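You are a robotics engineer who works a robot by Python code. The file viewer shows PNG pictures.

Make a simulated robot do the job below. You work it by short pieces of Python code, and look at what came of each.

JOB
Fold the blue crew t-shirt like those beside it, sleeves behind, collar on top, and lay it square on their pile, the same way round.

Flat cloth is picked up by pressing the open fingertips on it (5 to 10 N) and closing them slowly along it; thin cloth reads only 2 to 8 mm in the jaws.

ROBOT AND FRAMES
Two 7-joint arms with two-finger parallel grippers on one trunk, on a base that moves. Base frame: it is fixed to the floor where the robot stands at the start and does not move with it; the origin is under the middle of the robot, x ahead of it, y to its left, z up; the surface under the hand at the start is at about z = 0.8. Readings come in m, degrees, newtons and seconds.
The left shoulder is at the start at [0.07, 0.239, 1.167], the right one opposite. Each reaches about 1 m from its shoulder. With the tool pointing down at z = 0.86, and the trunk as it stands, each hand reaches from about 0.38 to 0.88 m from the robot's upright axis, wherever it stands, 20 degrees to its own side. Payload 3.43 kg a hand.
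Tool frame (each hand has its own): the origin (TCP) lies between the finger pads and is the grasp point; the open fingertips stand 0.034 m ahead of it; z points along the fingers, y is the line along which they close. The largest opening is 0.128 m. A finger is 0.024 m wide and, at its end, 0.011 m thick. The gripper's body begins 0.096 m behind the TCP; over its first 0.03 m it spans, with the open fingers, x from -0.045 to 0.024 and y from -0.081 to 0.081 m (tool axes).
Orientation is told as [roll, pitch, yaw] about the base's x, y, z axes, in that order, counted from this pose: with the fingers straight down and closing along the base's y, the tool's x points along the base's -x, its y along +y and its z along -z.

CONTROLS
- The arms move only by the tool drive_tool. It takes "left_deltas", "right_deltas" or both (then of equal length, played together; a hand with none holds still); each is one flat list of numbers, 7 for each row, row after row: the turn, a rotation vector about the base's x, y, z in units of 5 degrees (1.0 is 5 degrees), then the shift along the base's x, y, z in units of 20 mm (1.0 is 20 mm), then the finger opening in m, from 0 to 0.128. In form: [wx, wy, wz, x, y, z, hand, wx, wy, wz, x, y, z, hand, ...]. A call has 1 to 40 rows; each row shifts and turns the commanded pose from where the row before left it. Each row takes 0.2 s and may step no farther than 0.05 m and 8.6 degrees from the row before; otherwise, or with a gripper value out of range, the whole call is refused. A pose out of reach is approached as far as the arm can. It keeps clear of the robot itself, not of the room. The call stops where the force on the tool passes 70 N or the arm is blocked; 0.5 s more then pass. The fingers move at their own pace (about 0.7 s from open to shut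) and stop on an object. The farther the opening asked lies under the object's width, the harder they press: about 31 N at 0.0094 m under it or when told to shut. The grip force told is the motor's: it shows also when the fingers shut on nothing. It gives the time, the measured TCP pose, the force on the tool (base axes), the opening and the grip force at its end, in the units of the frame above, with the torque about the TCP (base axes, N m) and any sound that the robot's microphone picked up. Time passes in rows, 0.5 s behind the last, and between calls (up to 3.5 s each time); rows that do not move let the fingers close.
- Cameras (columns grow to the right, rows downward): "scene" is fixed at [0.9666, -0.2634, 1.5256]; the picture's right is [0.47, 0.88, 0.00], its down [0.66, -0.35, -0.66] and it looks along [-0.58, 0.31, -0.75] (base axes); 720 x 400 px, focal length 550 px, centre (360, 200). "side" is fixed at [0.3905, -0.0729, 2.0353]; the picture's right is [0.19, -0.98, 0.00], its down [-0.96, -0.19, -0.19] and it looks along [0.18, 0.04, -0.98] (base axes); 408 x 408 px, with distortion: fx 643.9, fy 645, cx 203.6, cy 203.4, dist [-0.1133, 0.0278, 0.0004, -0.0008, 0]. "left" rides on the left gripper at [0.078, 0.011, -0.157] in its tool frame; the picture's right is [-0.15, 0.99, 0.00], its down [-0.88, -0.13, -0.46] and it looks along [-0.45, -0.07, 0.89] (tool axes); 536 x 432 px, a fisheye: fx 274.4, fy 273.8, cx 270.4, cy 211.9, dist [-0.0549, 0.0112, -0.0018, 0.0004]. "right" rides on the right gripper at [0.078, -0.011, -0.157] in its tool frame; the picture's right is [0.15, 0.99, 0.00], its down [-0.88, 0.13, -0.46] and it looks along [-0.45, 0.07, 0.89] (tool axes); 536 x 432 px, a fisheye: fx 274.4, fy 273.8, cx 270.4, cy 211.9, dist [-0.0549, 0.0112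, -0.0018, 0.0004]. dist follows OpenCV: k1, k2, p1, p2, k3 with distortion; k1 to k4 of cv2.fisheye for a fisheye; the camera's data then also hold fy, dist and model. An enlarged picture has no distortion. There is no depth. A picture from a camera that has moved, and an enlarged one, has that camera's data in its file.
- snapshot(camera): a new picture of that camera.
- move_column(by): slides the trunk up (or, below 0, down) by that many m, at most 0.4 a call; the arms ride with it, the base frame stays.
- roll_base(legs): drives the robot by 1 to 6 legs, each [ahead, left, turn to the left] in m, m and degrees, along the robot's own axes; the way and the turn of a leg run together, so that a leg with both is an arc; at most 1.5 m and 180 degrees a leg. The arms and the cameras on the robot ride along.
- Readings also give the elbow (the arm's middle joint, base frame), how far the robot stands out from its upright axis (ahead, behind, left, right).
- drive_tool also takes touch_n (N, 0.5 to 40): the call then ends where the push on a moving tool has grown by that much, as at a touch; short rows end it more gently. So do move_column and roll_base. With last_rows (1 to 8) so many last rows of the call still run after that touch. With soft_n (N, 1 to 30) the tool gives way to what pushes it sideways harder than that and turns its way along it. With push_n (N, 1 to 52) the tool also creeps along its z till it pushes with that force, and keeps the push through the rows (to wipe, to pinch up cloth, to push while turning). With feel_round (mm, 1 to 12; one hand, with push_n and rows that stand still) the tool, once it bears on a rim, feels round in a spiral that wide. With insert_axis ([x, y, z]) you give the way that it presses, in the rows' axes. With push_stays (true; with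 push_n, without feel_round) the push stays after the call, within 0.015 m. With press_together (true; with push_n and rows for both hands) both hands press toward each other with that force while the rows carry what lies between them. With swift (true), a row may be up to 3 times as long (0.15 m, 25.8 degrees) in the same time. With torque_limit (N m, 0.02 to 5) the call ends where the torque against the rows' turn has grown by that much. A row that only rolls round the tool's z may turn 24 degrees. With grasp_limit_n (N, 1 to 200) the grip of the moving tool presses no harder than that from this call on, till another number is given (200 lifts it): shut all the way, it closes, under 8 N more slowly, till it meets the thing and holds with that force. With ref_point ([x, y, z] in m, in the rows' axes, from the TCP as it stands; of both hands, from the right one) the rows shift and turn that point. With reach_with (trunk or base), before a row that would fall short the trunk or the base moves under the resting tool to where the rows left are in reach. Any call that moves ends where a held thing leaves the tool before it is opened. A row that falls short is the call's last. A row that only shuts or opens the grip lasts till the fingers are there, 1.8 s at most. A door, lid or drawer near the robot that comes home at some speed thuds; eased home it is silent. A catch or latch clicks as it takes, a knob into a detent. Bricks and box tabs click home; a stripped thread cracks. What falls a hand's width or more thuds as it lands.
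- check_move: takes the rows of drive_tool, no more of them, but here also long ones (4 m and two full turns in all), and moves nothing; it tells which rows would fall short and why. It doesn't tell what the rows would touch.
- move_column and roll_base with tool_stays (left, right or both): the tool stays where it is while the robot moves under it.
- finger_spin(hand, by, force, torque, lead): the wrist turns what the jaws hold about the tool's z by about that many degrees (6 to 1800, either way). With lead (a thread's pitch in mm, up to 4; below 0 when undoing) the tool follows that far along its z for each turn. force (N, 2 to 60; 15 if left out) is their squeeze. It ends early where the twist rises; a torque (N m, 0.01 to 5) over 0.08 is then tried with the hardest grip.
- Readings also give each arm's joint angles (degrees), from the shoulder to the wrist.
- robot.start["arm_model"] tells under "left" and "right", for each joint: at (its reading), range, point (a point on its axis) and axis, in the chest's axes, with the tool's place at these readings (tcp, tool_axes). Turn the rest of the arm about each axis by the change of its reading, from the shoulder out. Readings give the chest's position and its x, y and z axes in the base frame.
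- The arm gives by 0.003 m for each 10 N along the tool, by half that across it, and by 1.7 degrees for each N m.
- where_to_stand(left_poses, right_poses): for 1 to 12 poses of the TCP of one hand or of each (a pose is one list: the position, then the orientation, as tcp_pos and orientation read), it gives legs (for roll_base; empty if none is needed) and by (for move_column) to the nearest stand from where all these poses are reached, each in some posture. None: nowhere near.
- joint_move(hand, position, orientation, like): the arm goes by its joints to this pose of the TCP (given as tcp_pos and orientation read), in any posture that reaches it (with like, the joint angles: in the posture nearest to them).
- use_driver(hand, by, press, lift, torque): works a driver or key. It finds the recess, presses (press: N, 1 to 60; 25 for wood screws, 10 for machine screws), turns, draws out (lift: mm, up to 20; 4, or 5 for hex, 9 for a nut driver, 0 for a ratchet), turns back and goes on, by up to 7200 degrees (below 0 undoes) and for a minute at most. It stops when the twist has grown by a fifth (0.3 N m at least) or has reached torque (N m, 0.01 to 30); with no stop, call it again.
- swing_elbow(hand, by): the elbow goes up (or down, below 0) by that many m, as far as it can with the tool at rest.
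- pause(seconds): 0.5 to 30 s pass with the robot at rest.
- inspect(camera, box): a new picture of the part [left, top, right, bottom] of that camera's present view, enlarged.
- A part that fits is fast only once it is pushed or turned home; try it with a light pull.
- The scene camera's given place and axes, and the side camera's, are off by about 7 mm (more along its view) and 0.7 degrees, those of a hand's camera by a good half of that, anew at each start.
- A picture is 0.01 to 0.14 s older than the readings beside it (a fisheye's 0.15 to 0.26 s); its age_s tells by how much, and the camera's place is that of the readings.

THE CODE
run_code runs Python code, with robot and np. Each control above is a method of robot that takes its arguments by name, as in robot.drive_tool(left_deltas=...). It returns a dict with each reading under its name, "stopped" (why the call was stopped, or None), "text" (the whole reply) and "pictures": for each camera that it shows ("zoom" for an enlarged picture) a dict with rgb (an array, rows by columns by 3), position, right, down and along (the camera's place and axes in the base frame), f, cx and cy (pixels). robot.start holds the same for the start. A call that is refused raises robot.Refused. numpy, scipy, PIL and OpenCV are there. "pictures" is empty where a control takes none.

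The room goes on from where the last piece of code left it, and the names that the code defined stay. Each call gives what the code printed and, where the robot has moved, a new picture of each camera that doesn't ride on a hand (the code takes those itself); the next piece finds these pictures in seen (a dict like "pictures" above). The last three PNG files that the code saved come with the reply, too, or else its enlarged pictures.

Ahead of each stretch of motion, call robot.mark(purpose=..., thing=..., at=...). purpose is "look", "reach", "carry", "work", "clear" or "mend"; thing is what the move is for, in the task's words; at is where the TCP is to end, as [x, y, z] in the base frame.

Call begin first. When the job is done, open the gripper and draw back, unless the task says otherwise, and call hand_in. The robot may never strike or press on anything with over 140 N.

Request:
begin()

```text
The code runs in /workdir/runs/start0.
time_s: 0.0
left_tcp_pos: [0.5477, 0.2178, 1.138]
left_orientation: [0.1, 0.1, 0.0]
left_contact_force: [0.0, 0.0, 0.0]
left_moment: [0.0, 0.0, 0.0]
left_width: 0.1281
left_grip_force: 0.0
left_joint angles: [117.8, 42.3, -95.5, 106.0, -66.7, 97.1, -115.8]
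left_elbow: [0.371, 0.504, 1.322]
right_tcp_pos: [0.4704, -0.228, 1.125]
right_orientation: [0.0, 0.1, -0.1]
right_contact_force: [0.0, 0.0, 0.0]
right_moment: [0.0, 0.0, 0.0]
right_width: 0.1281
right_grip_force: 0.1
right_joint angles: [116.5, 48.5, -90.1, 120.8, -64.8, 97.7, -105.9]
right_elbow: [0.346, -0.539, 1.304]
trunk travel left (down, up): [-0.647, 0.293]
robot x, y, heading: [0.0005, 0.0001, -0.0]
stands out: [0.6, 0.3, 0.58, 0.61]
chest position: [0.0045, -0.0001, 1.1664]
chest axes: [[1.0, 0.0, -0.0038], [0.0, 1.0, 0.0001], [0.0038, -0.0001, 1.0]]
at 0 s; pictures: scene, side
```

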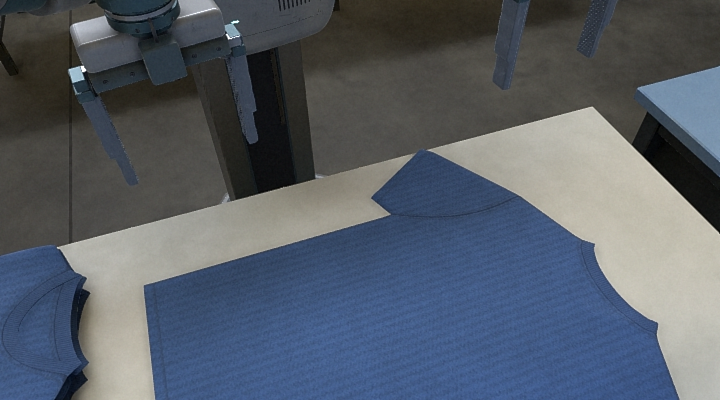

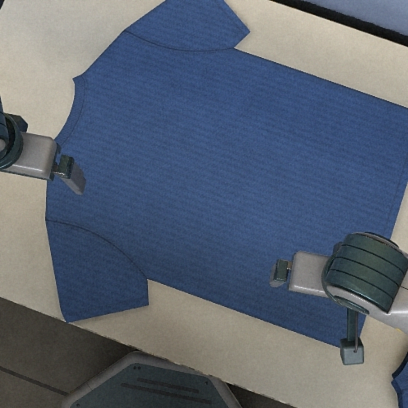

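```python
from PIL import Image
import cv2
print(robot.start.keys())
P={}
for c in ['scene','side','left','right']:
    r=robot.snapshot(camera=c)
    p=r['pictures'][c]; P[c]=p
    print(c,{k:v for k,v in p.items() if k!='rgb'})
for c in ['left','right']:
    Image.fromarray(P[c]['rgb']).resize((1072,864),Image.LANCZOS).save(f'{c}.png')
print(robot.start['arm_model'])
```

```text
dict_keys(['stopped', 'text', 'time_s', 'left_tcp_pos', 'left_orientation', 'left_contact_force', 'left_moment', 'left_width', 'left_grip_force', 'left_joint angles', 'left_elbow', 'right_tcp_pos', 'right_orientation', 'right_contact_force', 'right_moment', 'right_width', 'right_grip_force', 'right_joint angles', 'right_elbow', 'trunk travel left (down, up)', 'robot x, y, heading', 'stands out', 'chest position', 'chest axes', 'pictures', 'arm_model'])
scene {'position': array([ 0.9666, -0.2634,  1.5256]), 'right': array([0.4667, 0.8844, 0.    ]), 'down': array([ 0.6636, -0.3501, -0.6611]), 'along': array([-0.5847,  0.3085, -0.7503]), 'f': 549.5, 'cx': 360.0, 'cy': 200.0, 'age_s': 0.066}
side {'position': array([ 0.3905, -0.0729,  2.0353]), 'right': array([ 0.1926, -0.9813,  0.    ]), 'down': array([-0.9643, -0.1892, -0.1854]), 'along': array([ 0.182 ,  0.0357, -0.9827]), 'f': 643.9, 'cx': 203.6, 'cy': 203.4, 'fy': 645.0, 'dist': array([-0.1133,  0.0278,  0.0004, -0.0008,  0.    ]), 'model': 'radial', 'age_s': 0.101}
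left {'position': array([0.4703, 0.2292, 1.2946]), 'right': array([0.1453, 0.9894, 0.0018]), 'down': array([ 0.8805, -0.1301,  0.4558]), 'along': array([ 0.4512, -0.0646, -0.8901]), 'f': 274.4, 'cx': 270.4, 'cy': 211.9, 'fy': 273.8, 'dist': array([-0.0549,  0.0112, -0.0018,  0.0004]), 'model': 'fisheye', 'age_s': 0.199}
right {'position': array([ 0.3917, -0.2394,  1.2823]), 'right': array([-1.461e-01,  9.893e-01, -2.000e-04]), 'down': array([0.8803, 0.1302, 0.4562]), 'along': array([ 0.4513,  0.0665, -0.8899]), 'f': 274.4, 'cx': 270.4, 'cy': 211.9, 'fy': 273.8, 'dist': array([-0.0549,  0.0112, -0.0018,  0.0004]), 'model': 'fisheye', 'age_s': 0.224}
{'left': {'at': [117.82, 42.31, -95.54, 106.02, -66.73, 97.09, -115.84], 'range': [[-66.0, 170.0], [-23.0, 147.0], [-147.0, 147.0], [2.0, 144.0], [-164.0, 164.0], [-115.0, 115.0], [-172.0, 172.0]], 'point': [[0.0655, 0.1634, 0.0006], [0.0655, 0.2396, 0.0006], [0.1494, 0.3261, 0.0453], [0.366, 0.5039, 0.157], [0.4387, 0.4222, 0.1834], [0.5375, 0.2177, 0.212], [0.5379, 0.2178, 0.157]], 'axis': [[0.0, -1.0, 0.0001], [-0.4701, 0.0001, 0.8826], [-0.6528, -0.6731, -0.3476], [0.4105, 0.0713, -0.909], [-0.4318, 0.8933, -0.125], [0.9, 0.4359, 0.0061], [-0.0062, -0.0012, 1.0]], 'slides': [False, False, False, False, False, False, False], 'tcp': [0.539, 0.218, -0.024], 'tool_axes': [[-1.0, 0.0, -0.0062], [0.0, 1.0, 0.0012], [0.0062, 0.0012, -1.0]]}, 'right': {'at': [116.52, 48.48, -90.15, 120.83, -64.8, 97.66, -105.89], 'range': [[-66.0, 170.0], [-23.0, 147.0], [-147.0, 147.0], [2.0, 144.0], [-164.0, 164.0], [-115.0, 115.0], [-172.0, 172.0]], 'point': [[0.0655, -0.1632, 0.0006], [0.0655, -0.2393, 0.0006], [0.1416, -0.3355, 0.039], [0.341, -0.5384, 0.1394], [0.3981, -0.4457, 0.1678], [0.4603, -0.2275, 0.1986], [0.4606, -0.2276, 0.1436]],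 'axis': [[0.0, -1.0, 0.0001], [0.45, -0.0001, -0.893], [0.592, -0.7487, 0.2984], [-0.4483, 0.0018, 0.8939], [0.2717, 0.9529, 0.1343], [-0.9614, 0.275, -0.0063], [0.0063, -0.0007, -1.0]], 'slides': [False, False, False, False, False, False, False], 'tcp': [0.4618, -0.2277, -0.0374], 'tool_axes': [[-1.0, 0.0012, -0.0063], [0.0012, 1.0, -0.0007], [0.0063, -0.0007, -1.0]]}}
at 0 s; pictures: left.png, right.png
```

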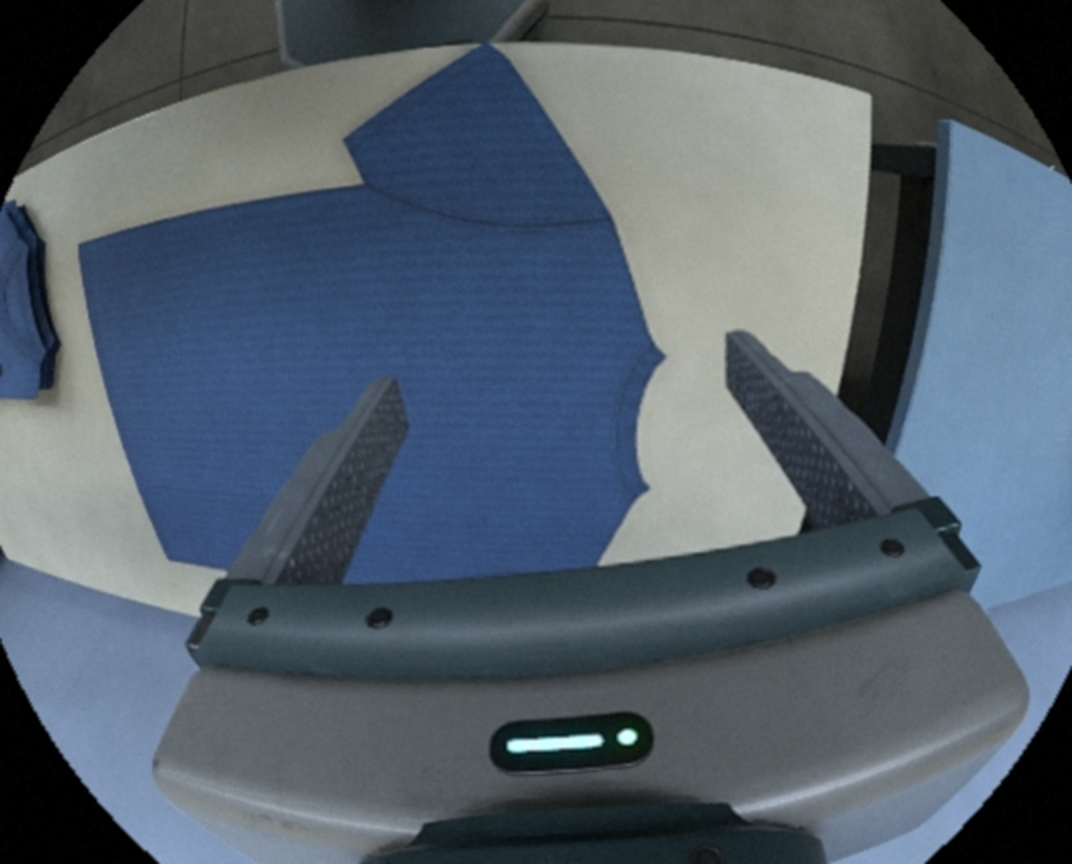

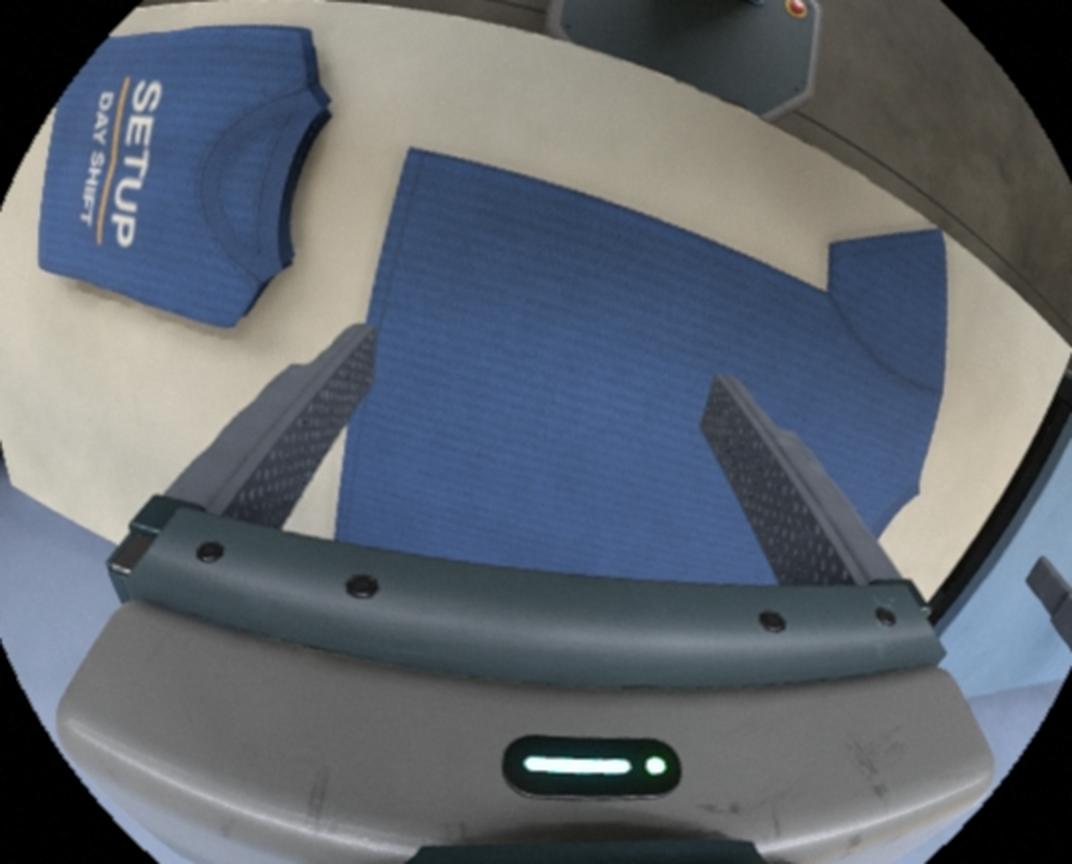

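```python
def proj(p,X):
    X=np.asarray(X,float); d=X-p['position']
    x=d@p['right']; y=d@p['down']; z=d@p['along']
    m=p.get('model'); fy=p.get('fy',p['f'])
    if m=='fisheye':
        r=np.hypot(x,y); th=np.arctan2(r,z); k=p['dist']
        td=th*(1+k[0]*th**2+k[1]*th**4+k[2]*th**6+k[3]*th**8)
        s=td/np.maximum(r,1e-9); u=x*s; v=y*s
        bad=th>1.3
    else:
        u=x/z; v=y/z; bad=z<=0
        if m=='radial':
            k1,k2,p1,p2,k3=p['dist']; r2=u*u+v*v
            g=1+k1*r2+k2*r2**2+k3*r2**3
            u,v=u*g+2*p1*u*v+p2*(r2+2*u*u), v*g+p1*(r2+2*v*v)+2*p2*u*v
    U=np.where(bad,-1e4,p['f']*u+p['cx']); V=np.where(bad,-1e4,fy*v+p['cy'])
    return np.stack([U,V],-1)
def ray(p,uv):
    fy=p.get('fy',p['f'])
    K=np.array([[p['f'],0,p['cx']],[0,fy,p['cy']],[0,0,1.]])
    pt=np.array(uv,float).reshape(1,1,2); m=p.get('model')
    if m=='fisheye': n=cv2.fisheye.undistortPoints(pt,K,np.array(p['dist']))[0,0]
    elif m=='radial': n=cv2.undistortPoints(pt,K,np.array(p['dist']))[0,0]
    else: n=[(uv[0]-p['cx'])/p['f'],(uv[1]-p['cy'])/fy]
    d=n[0]*p['right']+n[1]*p['down']+p['along']; return d/np.linalg.norm(d)
def hit(p,uv,z=0.8):
    d=ray(p,uv); t=(z-p['position'][2])/d[2]; return p['position']+t*d
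def tri(lst):
    A=np.zeros((3,3)); b=np.zeros(3)
    for p,uv in lst:
        d=ray(p,uv); M=np.eye(3)-np.outer(d,d); A+=M; b+=M@p['position']
    X=np.linalg.solve(A,b)
    return X,[np.round(proj(p,X)-np.array(uv),1) for p,uv in lst]
def ortho(p,z=0.8,xr=(0.2,1.15),yr=(-0.85,0.6),res=0.00125,grid=True,name=None,step=0.1):
    # picture: up = +x, left = +y
    xs=np.arange(xr[1],xr[0],-res); ys=np.arange(yr[1],yr[0],-res)
    Y,X=np.meshgrid(ys,xs); W=np.stack([X,Y,np.full_like(X,z)],-1)
    uv=proj(p,W).astype(np.float32)
    im=cv2.remap(np.ascontiguousarray(p['rgb']),uv[...,0],uv[...,1],cv2.INTER_CUBIC)
    if grid:
        ov=im.copy()
        for x in np.arange(np.ceil(xr[0]/step-1e-6)*step,xr[1],step):
            r=int(round((xr[1]-x)/res)); cv2.line(ov,(0,r),(im.shape[1],r),(255,255,0),1)
        for y in np.arange(np.ceil(yr[0]/step-1e-6)*step,yr[1],step):
            c=int(round((yr[1]-y)/res)); cv2.line(ov,(c,0),(c,im.shape[0]),(255,255,0),1)
        im=cv2.addWeighted(ov,0.35,im,0.65,0)
        for x in np.arange(np.ceil(xr[0]/step-1e-6)*step,xr[1],step):
            r=int(round((xr[1]-x)/res)); cv2.putText(im,f'{x:.2f}',(2,r-2),0,0.42,(255,60,60),1)
        for y in np.arange(np.ceil(yr[0]/step-1e-6)*step,yr[1],step):
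            c=int(round((yr[1]-y)/res)); cv2.putText(im,f'{y:.2f}',(c+2,12),0,0.42,(255,60,60),1)
    if name: Image.fromarray(im).save(name)
    return im
ortho(P['side'],name='o_side.png'); ortho(P['right'],name='o_right.png'); ortho(P['left'],name='o_left.png')
```

```text
at 0 s; pictures: o_side.png, o_right.png, o_left.png
```

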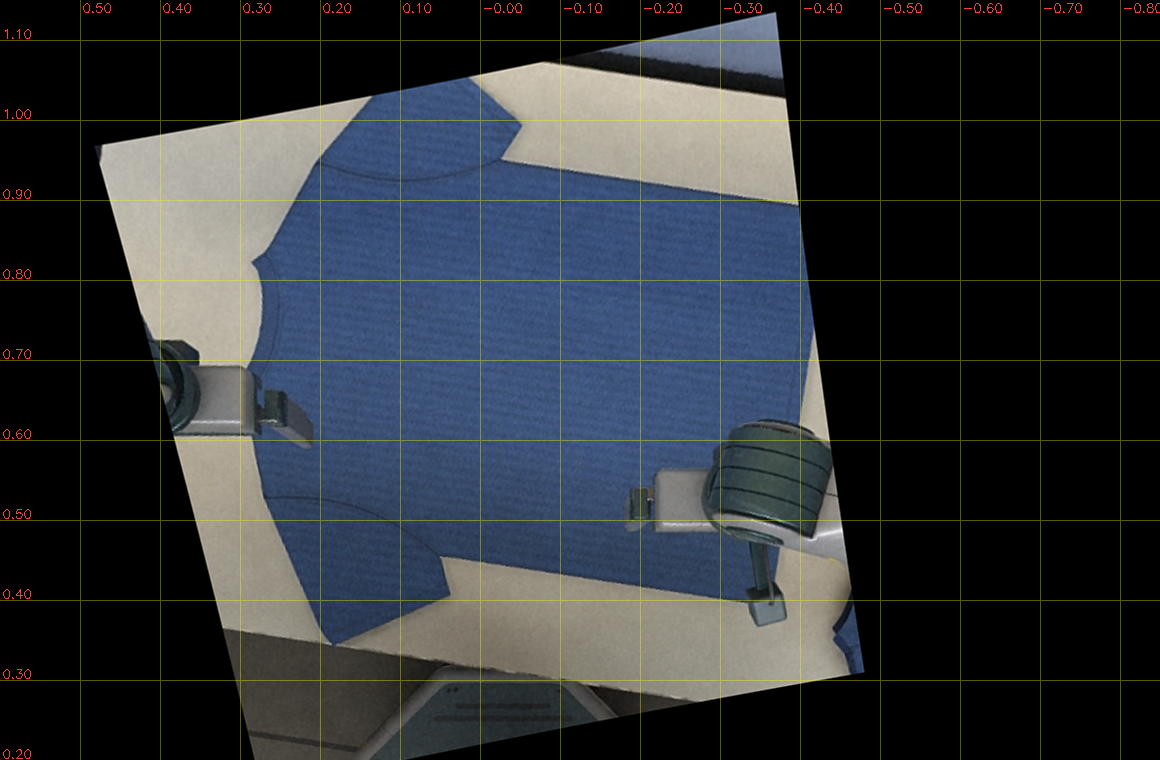

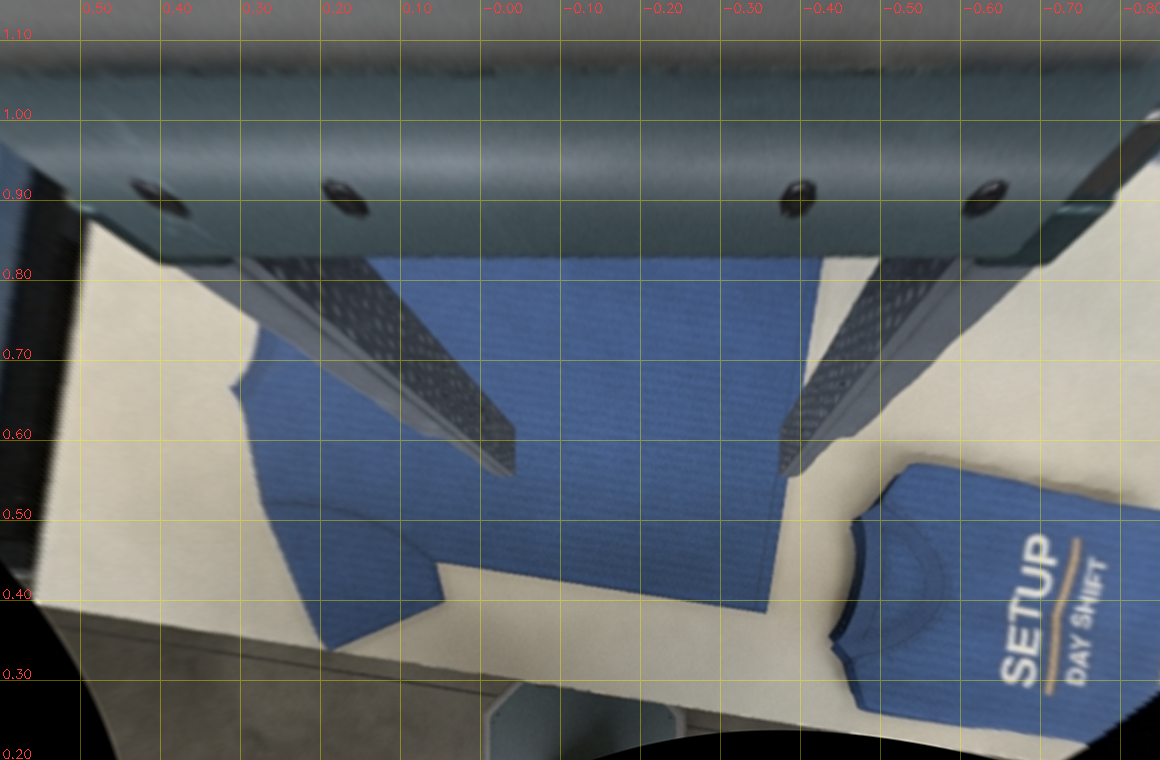

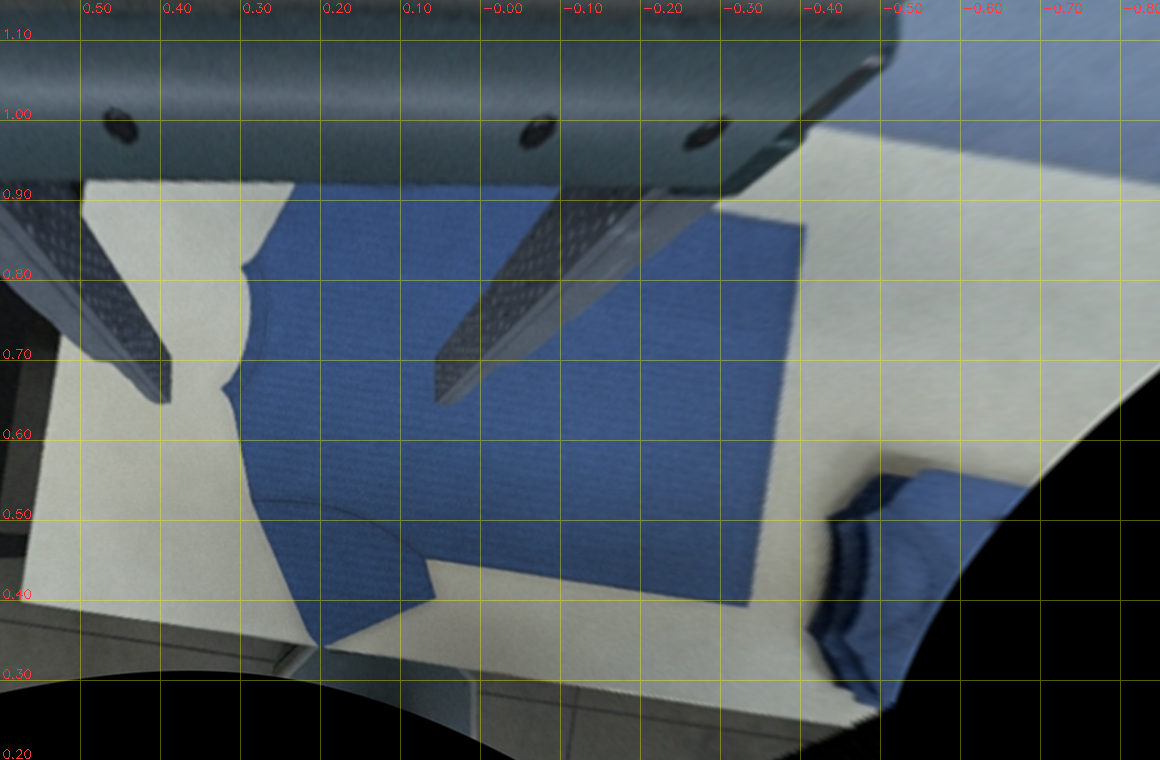

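```python
Z1=robot.inspect(camera='right',box=[0,0,200,180])['pictures']['zoom']
Z2=robot.inspect(camera='scene',box=[0,230,170,400])['pictures']['zoom']
Z3=robot.inspect(camera='left',box=[0,80,110,220])['pictures']['zoom']
for z in (Z1,Z2,Z3): print(z['rgb'].shape,{k:v for k,v in z.items() if k!='rgb'})
```

```text
(536, 536, 3) {'position': array([ 0.3917, -0.2394,  1.2823]), 'right': array([-1.461e-01,  9.893e-01, -2.000e-04]), 'down': array([0.8803, 0.1302, 0.4562]), 'along': array([ 0.4513,  0.0665, -0.8899]), 'f': 264.8, 'cx': 567.6, 'cy': 567.6, 'age_s': 0.224}
(400, 720, 3) {'position': array([ 0.9666, -0.2634,  1.5256]), 'right': array([0.4667, 0.8844, 0.    ]), 'down': array([ 0.6636, -0.3501, -0.6611]), 'along': array([-0.5847,  0.3085, -0.7503]), 'f': 1292.9, 'cx': 847.1, 'cy': -70.6, 'age_s': 0.066}
(536, 536, 3) {'position': array([0.4703, 0.2292, 1.2946]), 'right': array([0.1453, 0.9894, 0.0018]), 'down': array([ 0.8805, -0.1301,  0.4558]), 'along': array([ 0.4512, -0.0646, -0.8901]), 'f': 244.2, 'cx': 523.5, 'cy': 523.5, 'age_s': 0.199}
at 0 s; pictures: 006_zoom.png, 007_zoom.png, 008_zoom.png
```

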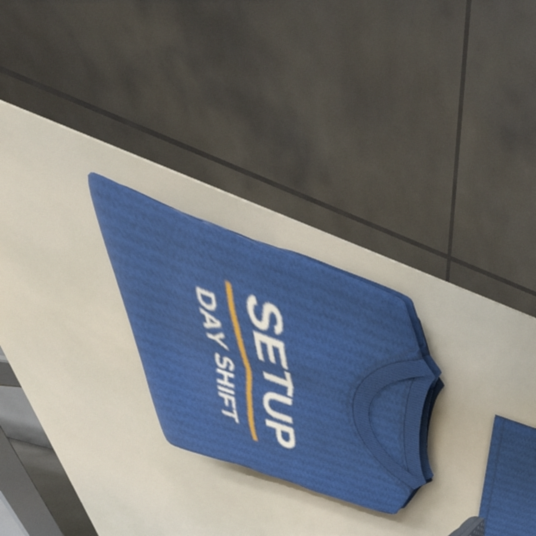

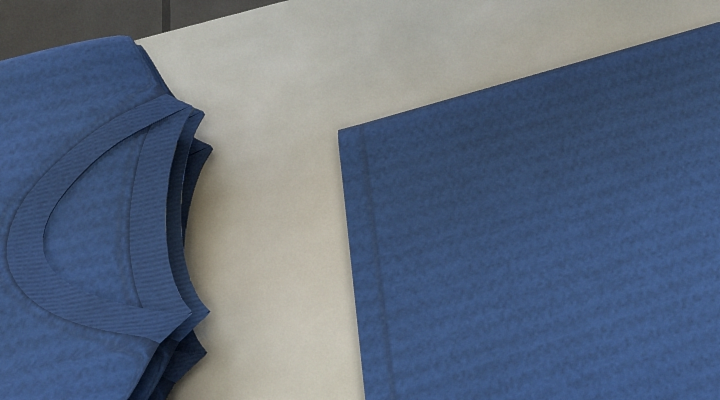

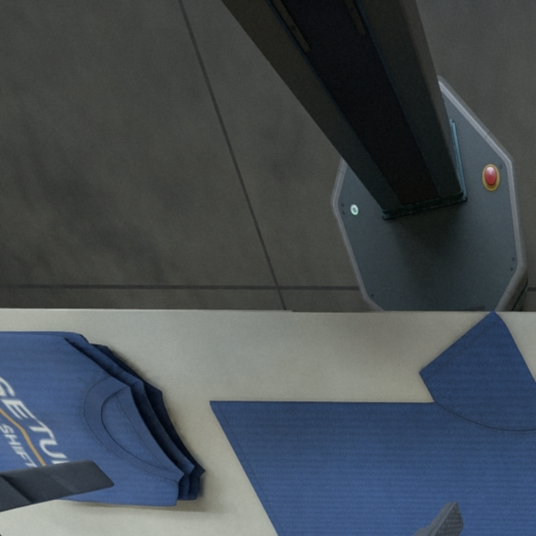

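```python
def zoom(cam,box):
    return robot.inspect(camera=cam,box=list(box))['pictures']['zoom']
def show(p,name,s=2):
    im=Image.fromarray(p['rgb']); im.resize((im.width*s,im.height*s),Image.LANCZOS).save(name)
S=P['scene'];D=P['side'];L=P['left'];R=P['right']
pts={
'hem_near':[(Z2,(339,130)),(Z1,(496,415)),(Z3,(210,401))],
'sleeve_near_low':[(S,(372,198)),(D,(148,305)),(L,(172,70)),(R,(415,121.5)),(Z3,(419,372))],
'armpit_near':[(S,(391,214)),(D,(147,279)),(L,(182,92)),(R,(414,146.5))],
'collar_near':[(S,(595,244)),(L,(332.5,178)),(R,(459.5,246))],
'collar_far':[(S,(658,323)),(L,(325,244)),(D,(73,78))],
'pile_collar_near':[(Z2,(192,105)),(Z1,(439,374))],
'pile_collar_far':[(Z2,(192,315)),(Z1,(421,482))],
'tablecorner':[(S,(593,107)),(L,(435.5,47))],
}
for k,v in pts.items():
    X,e=tri(v); print(k,X.round(4),e,[hit(p,uv)[:2].round(3) for p,uv in v])
Z4=zoom('right',[10,5,180,175]); show(Z4,'a.png')
ortho(Z4,z=0.85,xr=(0.1,0.7),yr=(-0.95,-0.3),res=0.0007,name='b.png',step=0.05)
ortho(S,z=0.8,name='c.png')
```

```text
hem_near [ 0.387  -0.3514  0.7833] [array([-10.3,   3.2]), array([4.6, 2.5]), array([-1.8, -1.4])] [array([ 0.401, -0.343]), array([ 0.385, -0.355]), array([ 0.392, -0.331])]
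sleeve_near_low [0.403  0.0514 0.7914] [array([-3.4,  2.6]), array([-6.8,  0.4]), array([-1.6, -0.1]), array([-0.4,  1.9]), array([-1.7,  0.4])] [array([0.407, 0.056]), array([0.406, 0.038]), array([0.405, 0.058]), array([0.399, 0.046]), array([0.404, 0.058])]
armpit_near [0.4524 0.062  0.7944] [array([-3.3,  2.3]), array([-6. , -0.1]), array([-2.7,  0.5]), array([-0.3,  1.2])] [array([0.454, 0.067]), array([0.454, 0.05 ]), array([0.453, 0.069]), array([0.449, 0.059])]
collar_near [0.6674 0.3261 0.7961] [array([-3.,  3.]), array([0.6, 0.3]), array([1.8, 0.5])] [array([0.667, 0.332]), array([0.665, 0.324]), array([0.664, 0.313])]
collar_far [0.8194 0.2949 0.8061] [array([-5.4,  2.6]), array([-2.1,  2.6]), array([-6.1, -0.1])] [array([0.819, 0.31 ]), array([0.817, 0.301]), array([0.824, 0.284])]
pile_collar_near [ 0.3471 -0.4268  0.8174] [array([-9.8, -0.4]), array([4.4, 2. ])] [array([ 0.335, -0.425]), array([ 0.344, -0.44 ])]
pile_collar_far [ 0.5019 -0.4551  0.8285] [array([-24. ,   0.3]), array([8.3, 2.3])] [array([ 0.489, -0.45 ]), array([ 0.507, -0.483])]
tablecorner [0.4007 0.5766 0.8021] [array([-0.8,  0.2]), array([0.6, 0.4])] [array([0.399, 0.581]), array([0.4  , 0.577])]
at 0 s; pictures: a.png, b.png, c.png
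```

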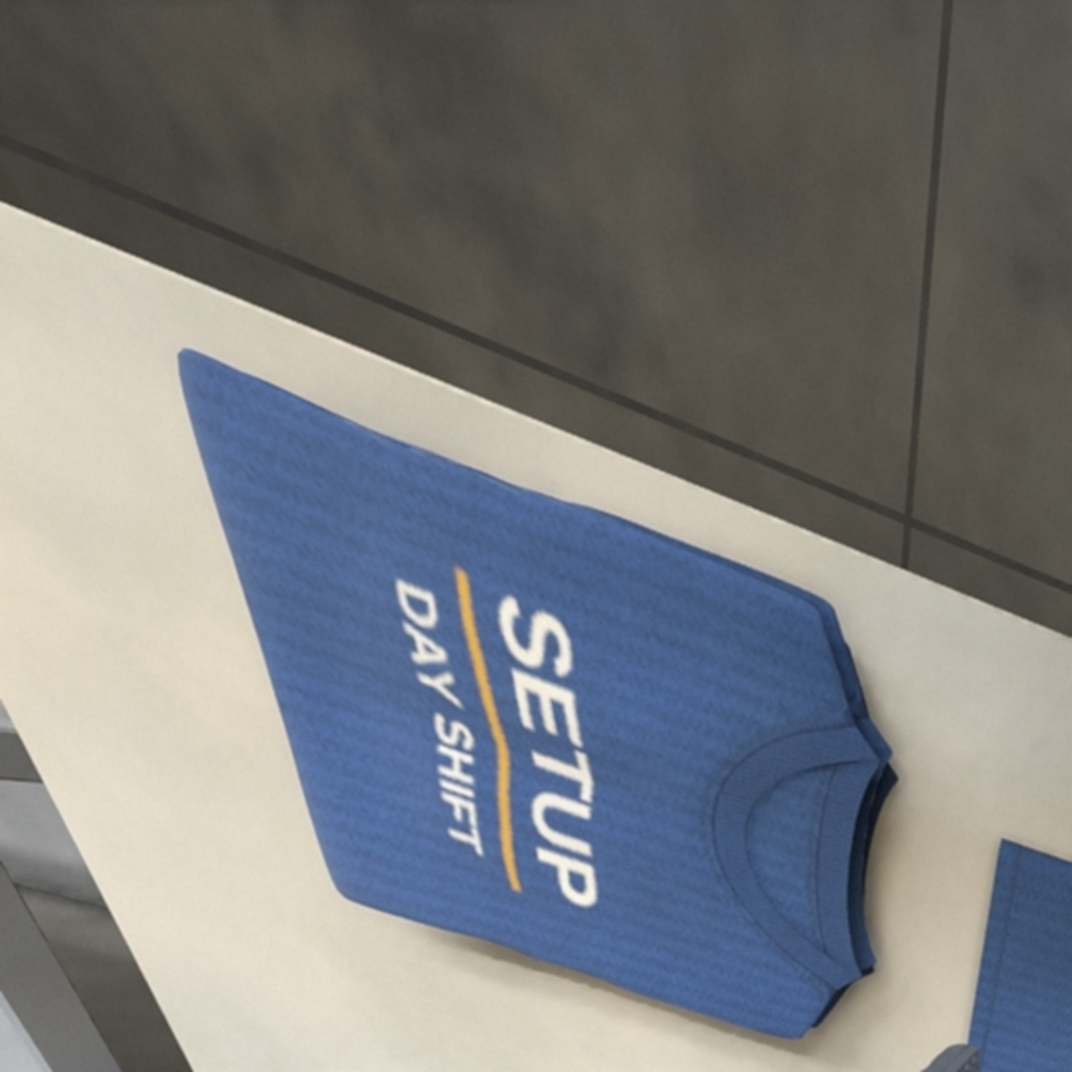

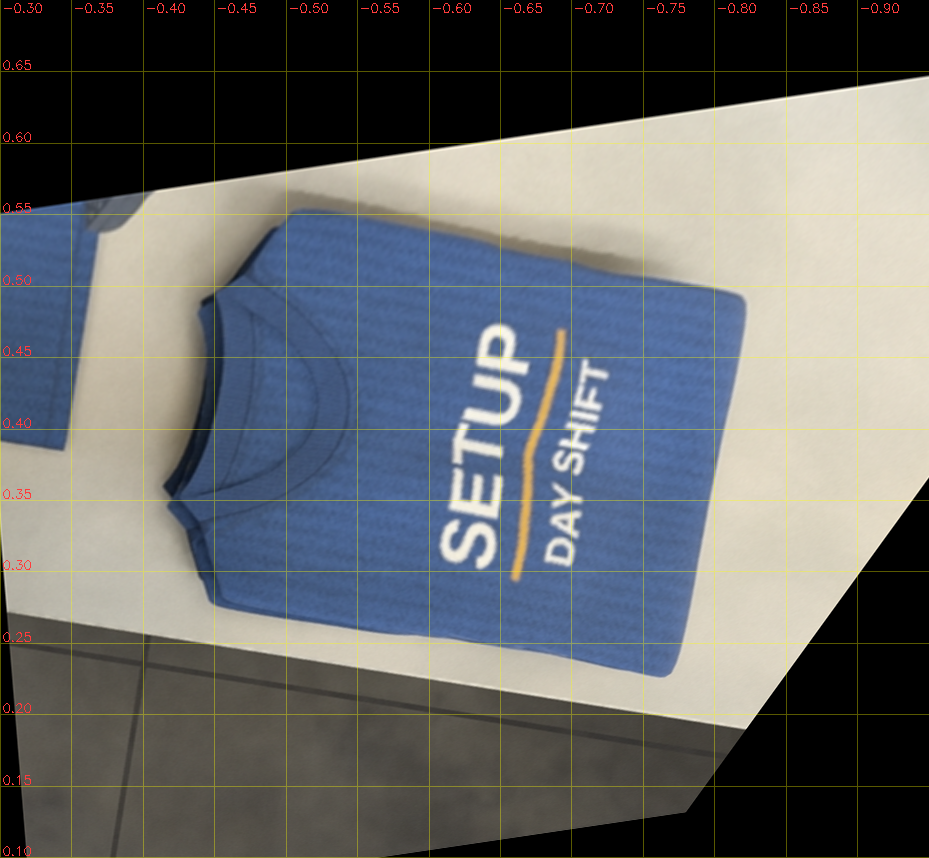

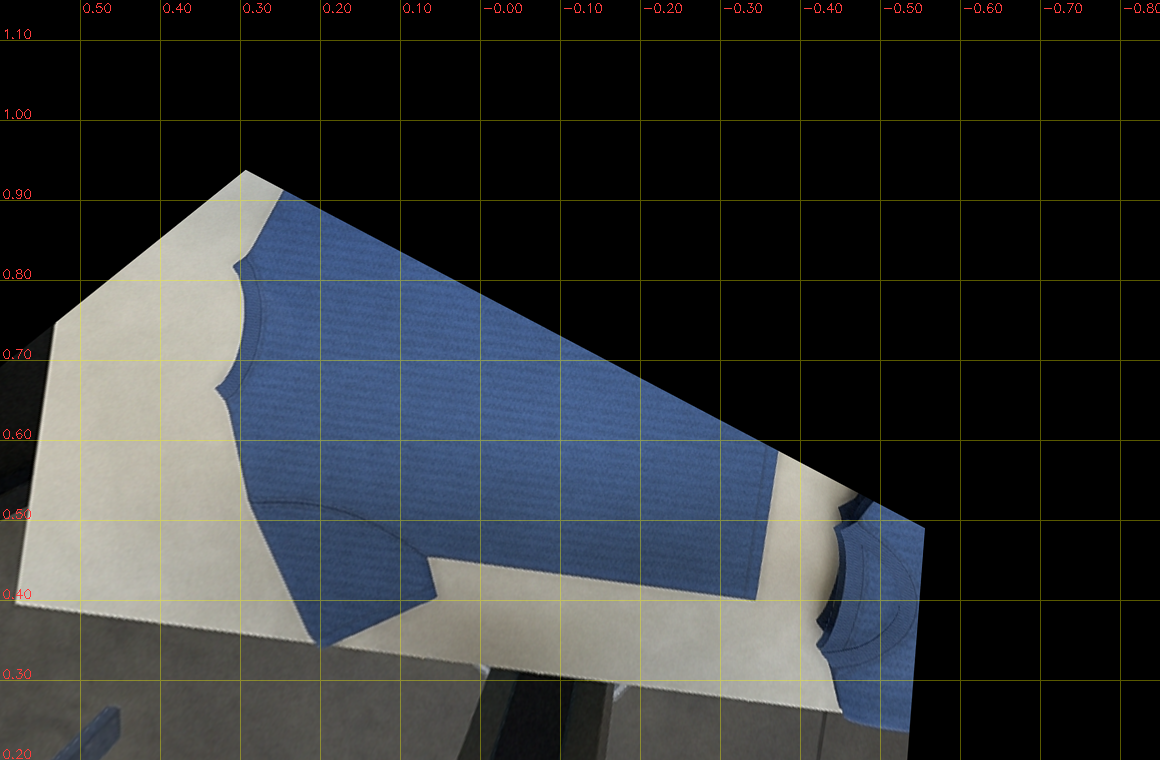

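```python
from scipy.spatial.transform import Rotation as Rot
R0=np.diag([-1.,1,-1])
def Rtool(o): return Rot.from_euler('xyz',o,degrees=True).as_matrix()@R0
st=robot.start
def tipcorners(hand,s,w=None):
    Rm=Rtool(s[hand+'_orientation']); t=np.array(s[hand+'_tcp_pos']); w=s[hand+'_width'] if w is None else w
    out={}
    for sx in (-1,1):
        for sy in (-1,1):
            for o in (0,1):
                out[(sx,sy,o)]=t+Rm@np.array([sx*0.012,sy*(w/2+o*0.011),0.034])
    return out
def draw(p,X,s=2):
    im=np.array(Image.fromarray(p['rgb']).resize((p['rgb'].shape[1]*s,p['rgb'].shape[0]*s),Image.LANCZOS))
    for x in X:
        u=(proj(p,x)+0.5)*s-0.5
        if abs(u).max()<5000: cv2.circle(im,tuple(int(round(a)) for a in u),2,(255,0,0),-1)
    return im
allc=list(tipcorners('left',st).values())+list(tipcorners('right',st).values())
Za=zoom('scene',[90,90,290,200]); Zb=zoom('scene',[450,10,630,110]); Zc=zoom('side',[30,130,130,230])
for n,z in zip('abc',(Za,Zb,Zc)): Image.fromarray(draw(z,allc)).save(n+'.png')
```

```text
at 0 s; pictures: a.png, b.png, c.png
```

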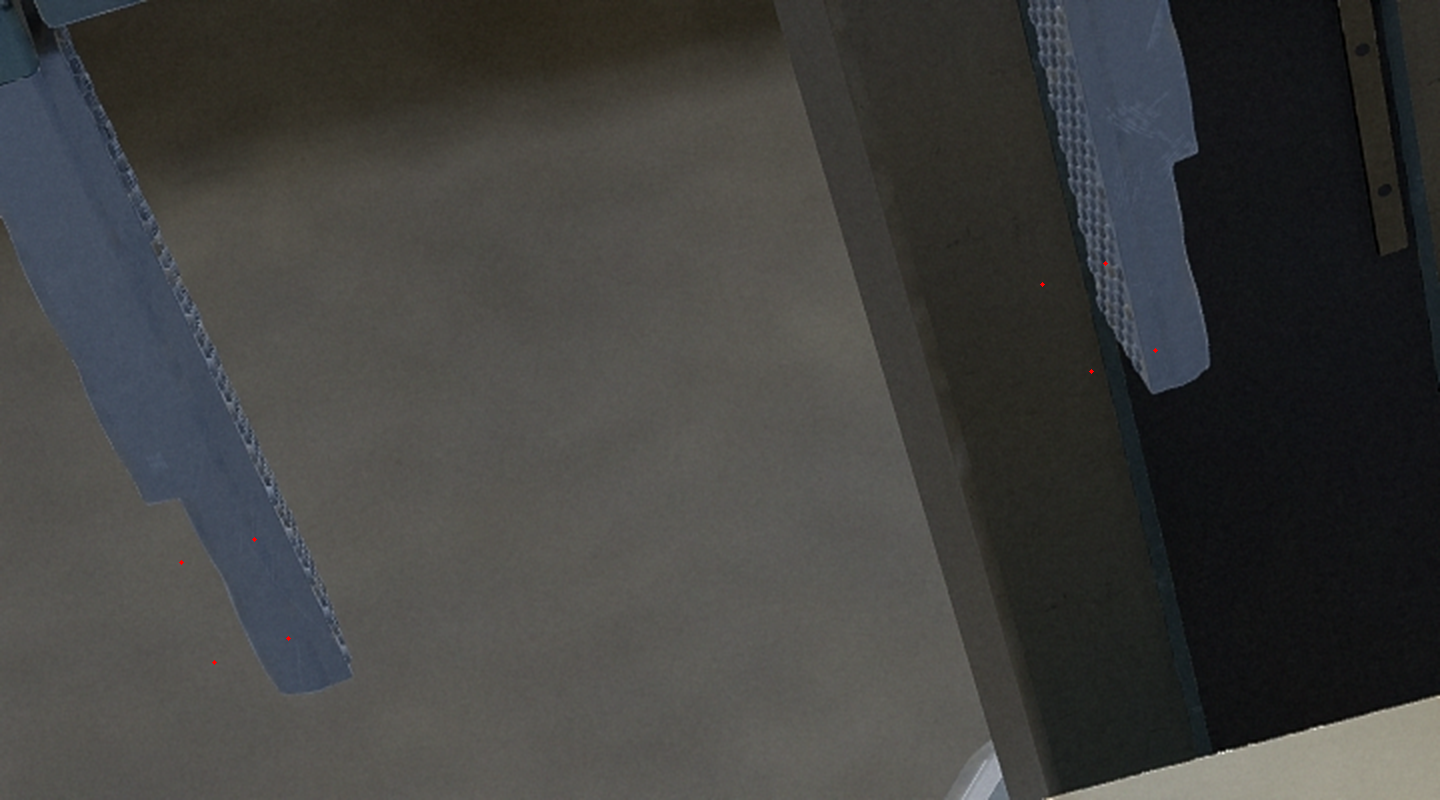

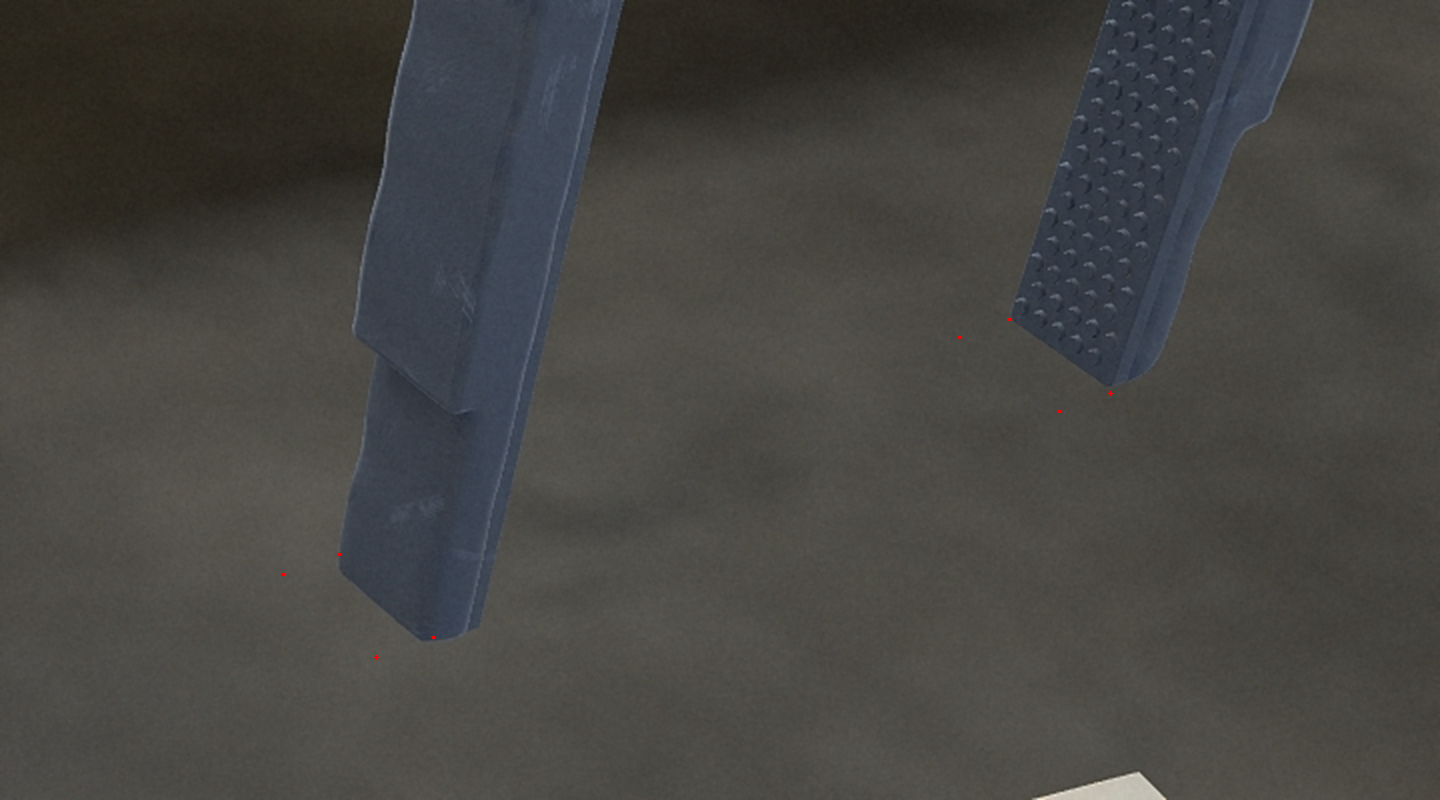

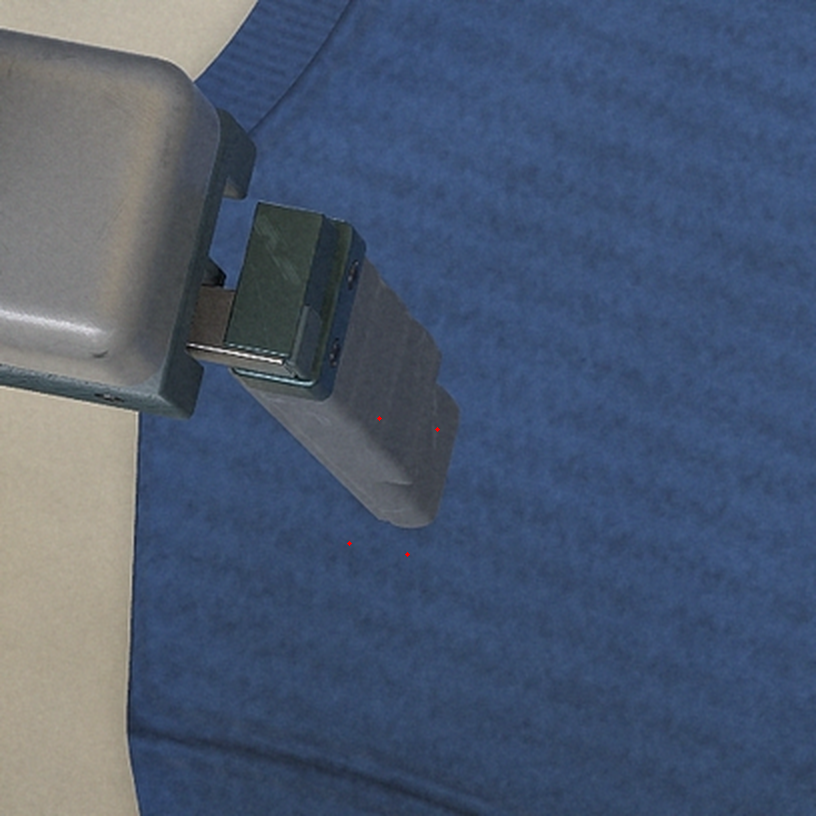

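```python
def bluemask(im):
    f=im.astype(float); return (f[...,2]-f[...,0])/(f.sum(-1)+1)>0.11
def zoom_at(cam,p,X,half=22):
    u=proj(p,X); H,W=p['rgb'].shape[:2]
    l=int(np.clip(u[0]-half,0,W-2*half)); t=int(np.clip(u[1]-half,0,H-2*half))
    return zoom(cam,[l,t,l+2*half,t+2*half])
feat={ # name: xy, direction, convex, cams
'hem_near':((0.39,-0.345),(-0.6,-0.8),1,['scene','left','right']),
'hem_far':((0.875,-0.41),(0.6,-0.8),1,['left']),
'cuff_near':((0.404,0.052),(-0.35,-0.94),1,['scene','left','right','side']),
'pit_near':((0.453,0.062),(0.6,0.8),0,['scene','left','right','side']),
'collar_near':((0.666,0.32),(-0.2,1),1,['scene','left','right']),
'collar_far':((0.82,0.295),(0.3,1),1,['scene','left','side']),
'cuff_far':((0.99,-0.05),(0.1,-1),1,['side']),
'pit_far':((0.95,-0.025),(-0.35,0.9),0,['side']),
}
obs=[];tiles=[]
for n,(xy,d,cv,cams) in feat.items():
    for c in cams:
        z=zoom_at(c,P[c],[*xy,0.8]); h=0.03; res=0.0003
        xr=(xy[0]-h,xy[0]+h); yr=(xy[1]-h,xy[1]+h)
        im=ortho(z,xr=xr,yr=yr,res=res,grid=False)[:200,:200].copy()
        m=bluemask(im); valid=im.sum(-1)>30
        if not cv: m=~m&cv2.erode(valid.astype(np.uint8),np.ones((5,5))).astype(bool)
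        m=cv2.morphologyEx(m.astype(np.uint8),cv2.MORPH_OPEN,np.ones((3,3)))>0
        r,cc=np.nonzero(m); X=xr[1]-r*res; Y=yr[1]-cc*res
        i=np.argmax(X*d[0]+Y*d[1]); W=np.array([X[i],Y[i],0.8])
        obs.append((n,c,z,proj(z,W))); print(n,c,W.round(4))
        cv2.circle(im,(int(cc[i]),int(r[i])),3,(255,0,0),1); cv2.putText(im,n+' '+c,(2,12),0,0.4,(255,255,0),1); tiles.append(im)
while len(tiles)%5: tiles.append(np.zeros_like(tiles[0]))
Image.fromarray(np.vstack([np.hstack(tiles[i:i+5]) for i in range(0,len(tiles),5)])).save('a.png')
ZL=zoom('left',[160,140,410,250]); ZR=zoom('right',[140,140,390,250])
Image.fromarray(draw(ZL,allc)).save('b.png');Image.fromarray(draw(ZR,allc)).save('c.png')
```

```text
hem_near scene [ 0.4008 -0.3432  0.8   ]
hem_near left [ 0.393  -0.3327  0.8   ]
hem_near right [ 0.3843 -0.3561  0.8   ]
hem_far left [ 0.8705 -0.4055  0.8   ]
cuff_near scene [0.4061 0.0544 0.8   ]
cuff_near left [0.4046 0.0565 0.8   ]
cuff_near right [0.3998 0.0451 0.8   ]
cuff_near side [0.4064 0.037  0.8   ]
pit_near scene [0.4545 0.0668 0.8   ]
pit_near left [0.4518 0.0695 0.8   ]
pit_near right [0.4473 0.0566 0.8   ]
pit_near side [0.4539 0.0494 0.8   ]
collar_near scene [0.6654 0.3314 0.8   ]
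collar_near left [0.6657 0.3257 0.8   ]
collar_near right [0.6651 0.3152 0.8   ]
collar_far scene [0.8197 0.3094 0.8   ]
collar_far left [0.8185 0.3019 0.8   ]
collar_far side [0.8233 0.2851 0.8   ]
cuff_far side [ 0.993  -0.0533  0.8   ]
pit_far side [ 0.9515 -0.0268  0.8   ]
at 0 s; pictures: a.png, b.png, c.png
```

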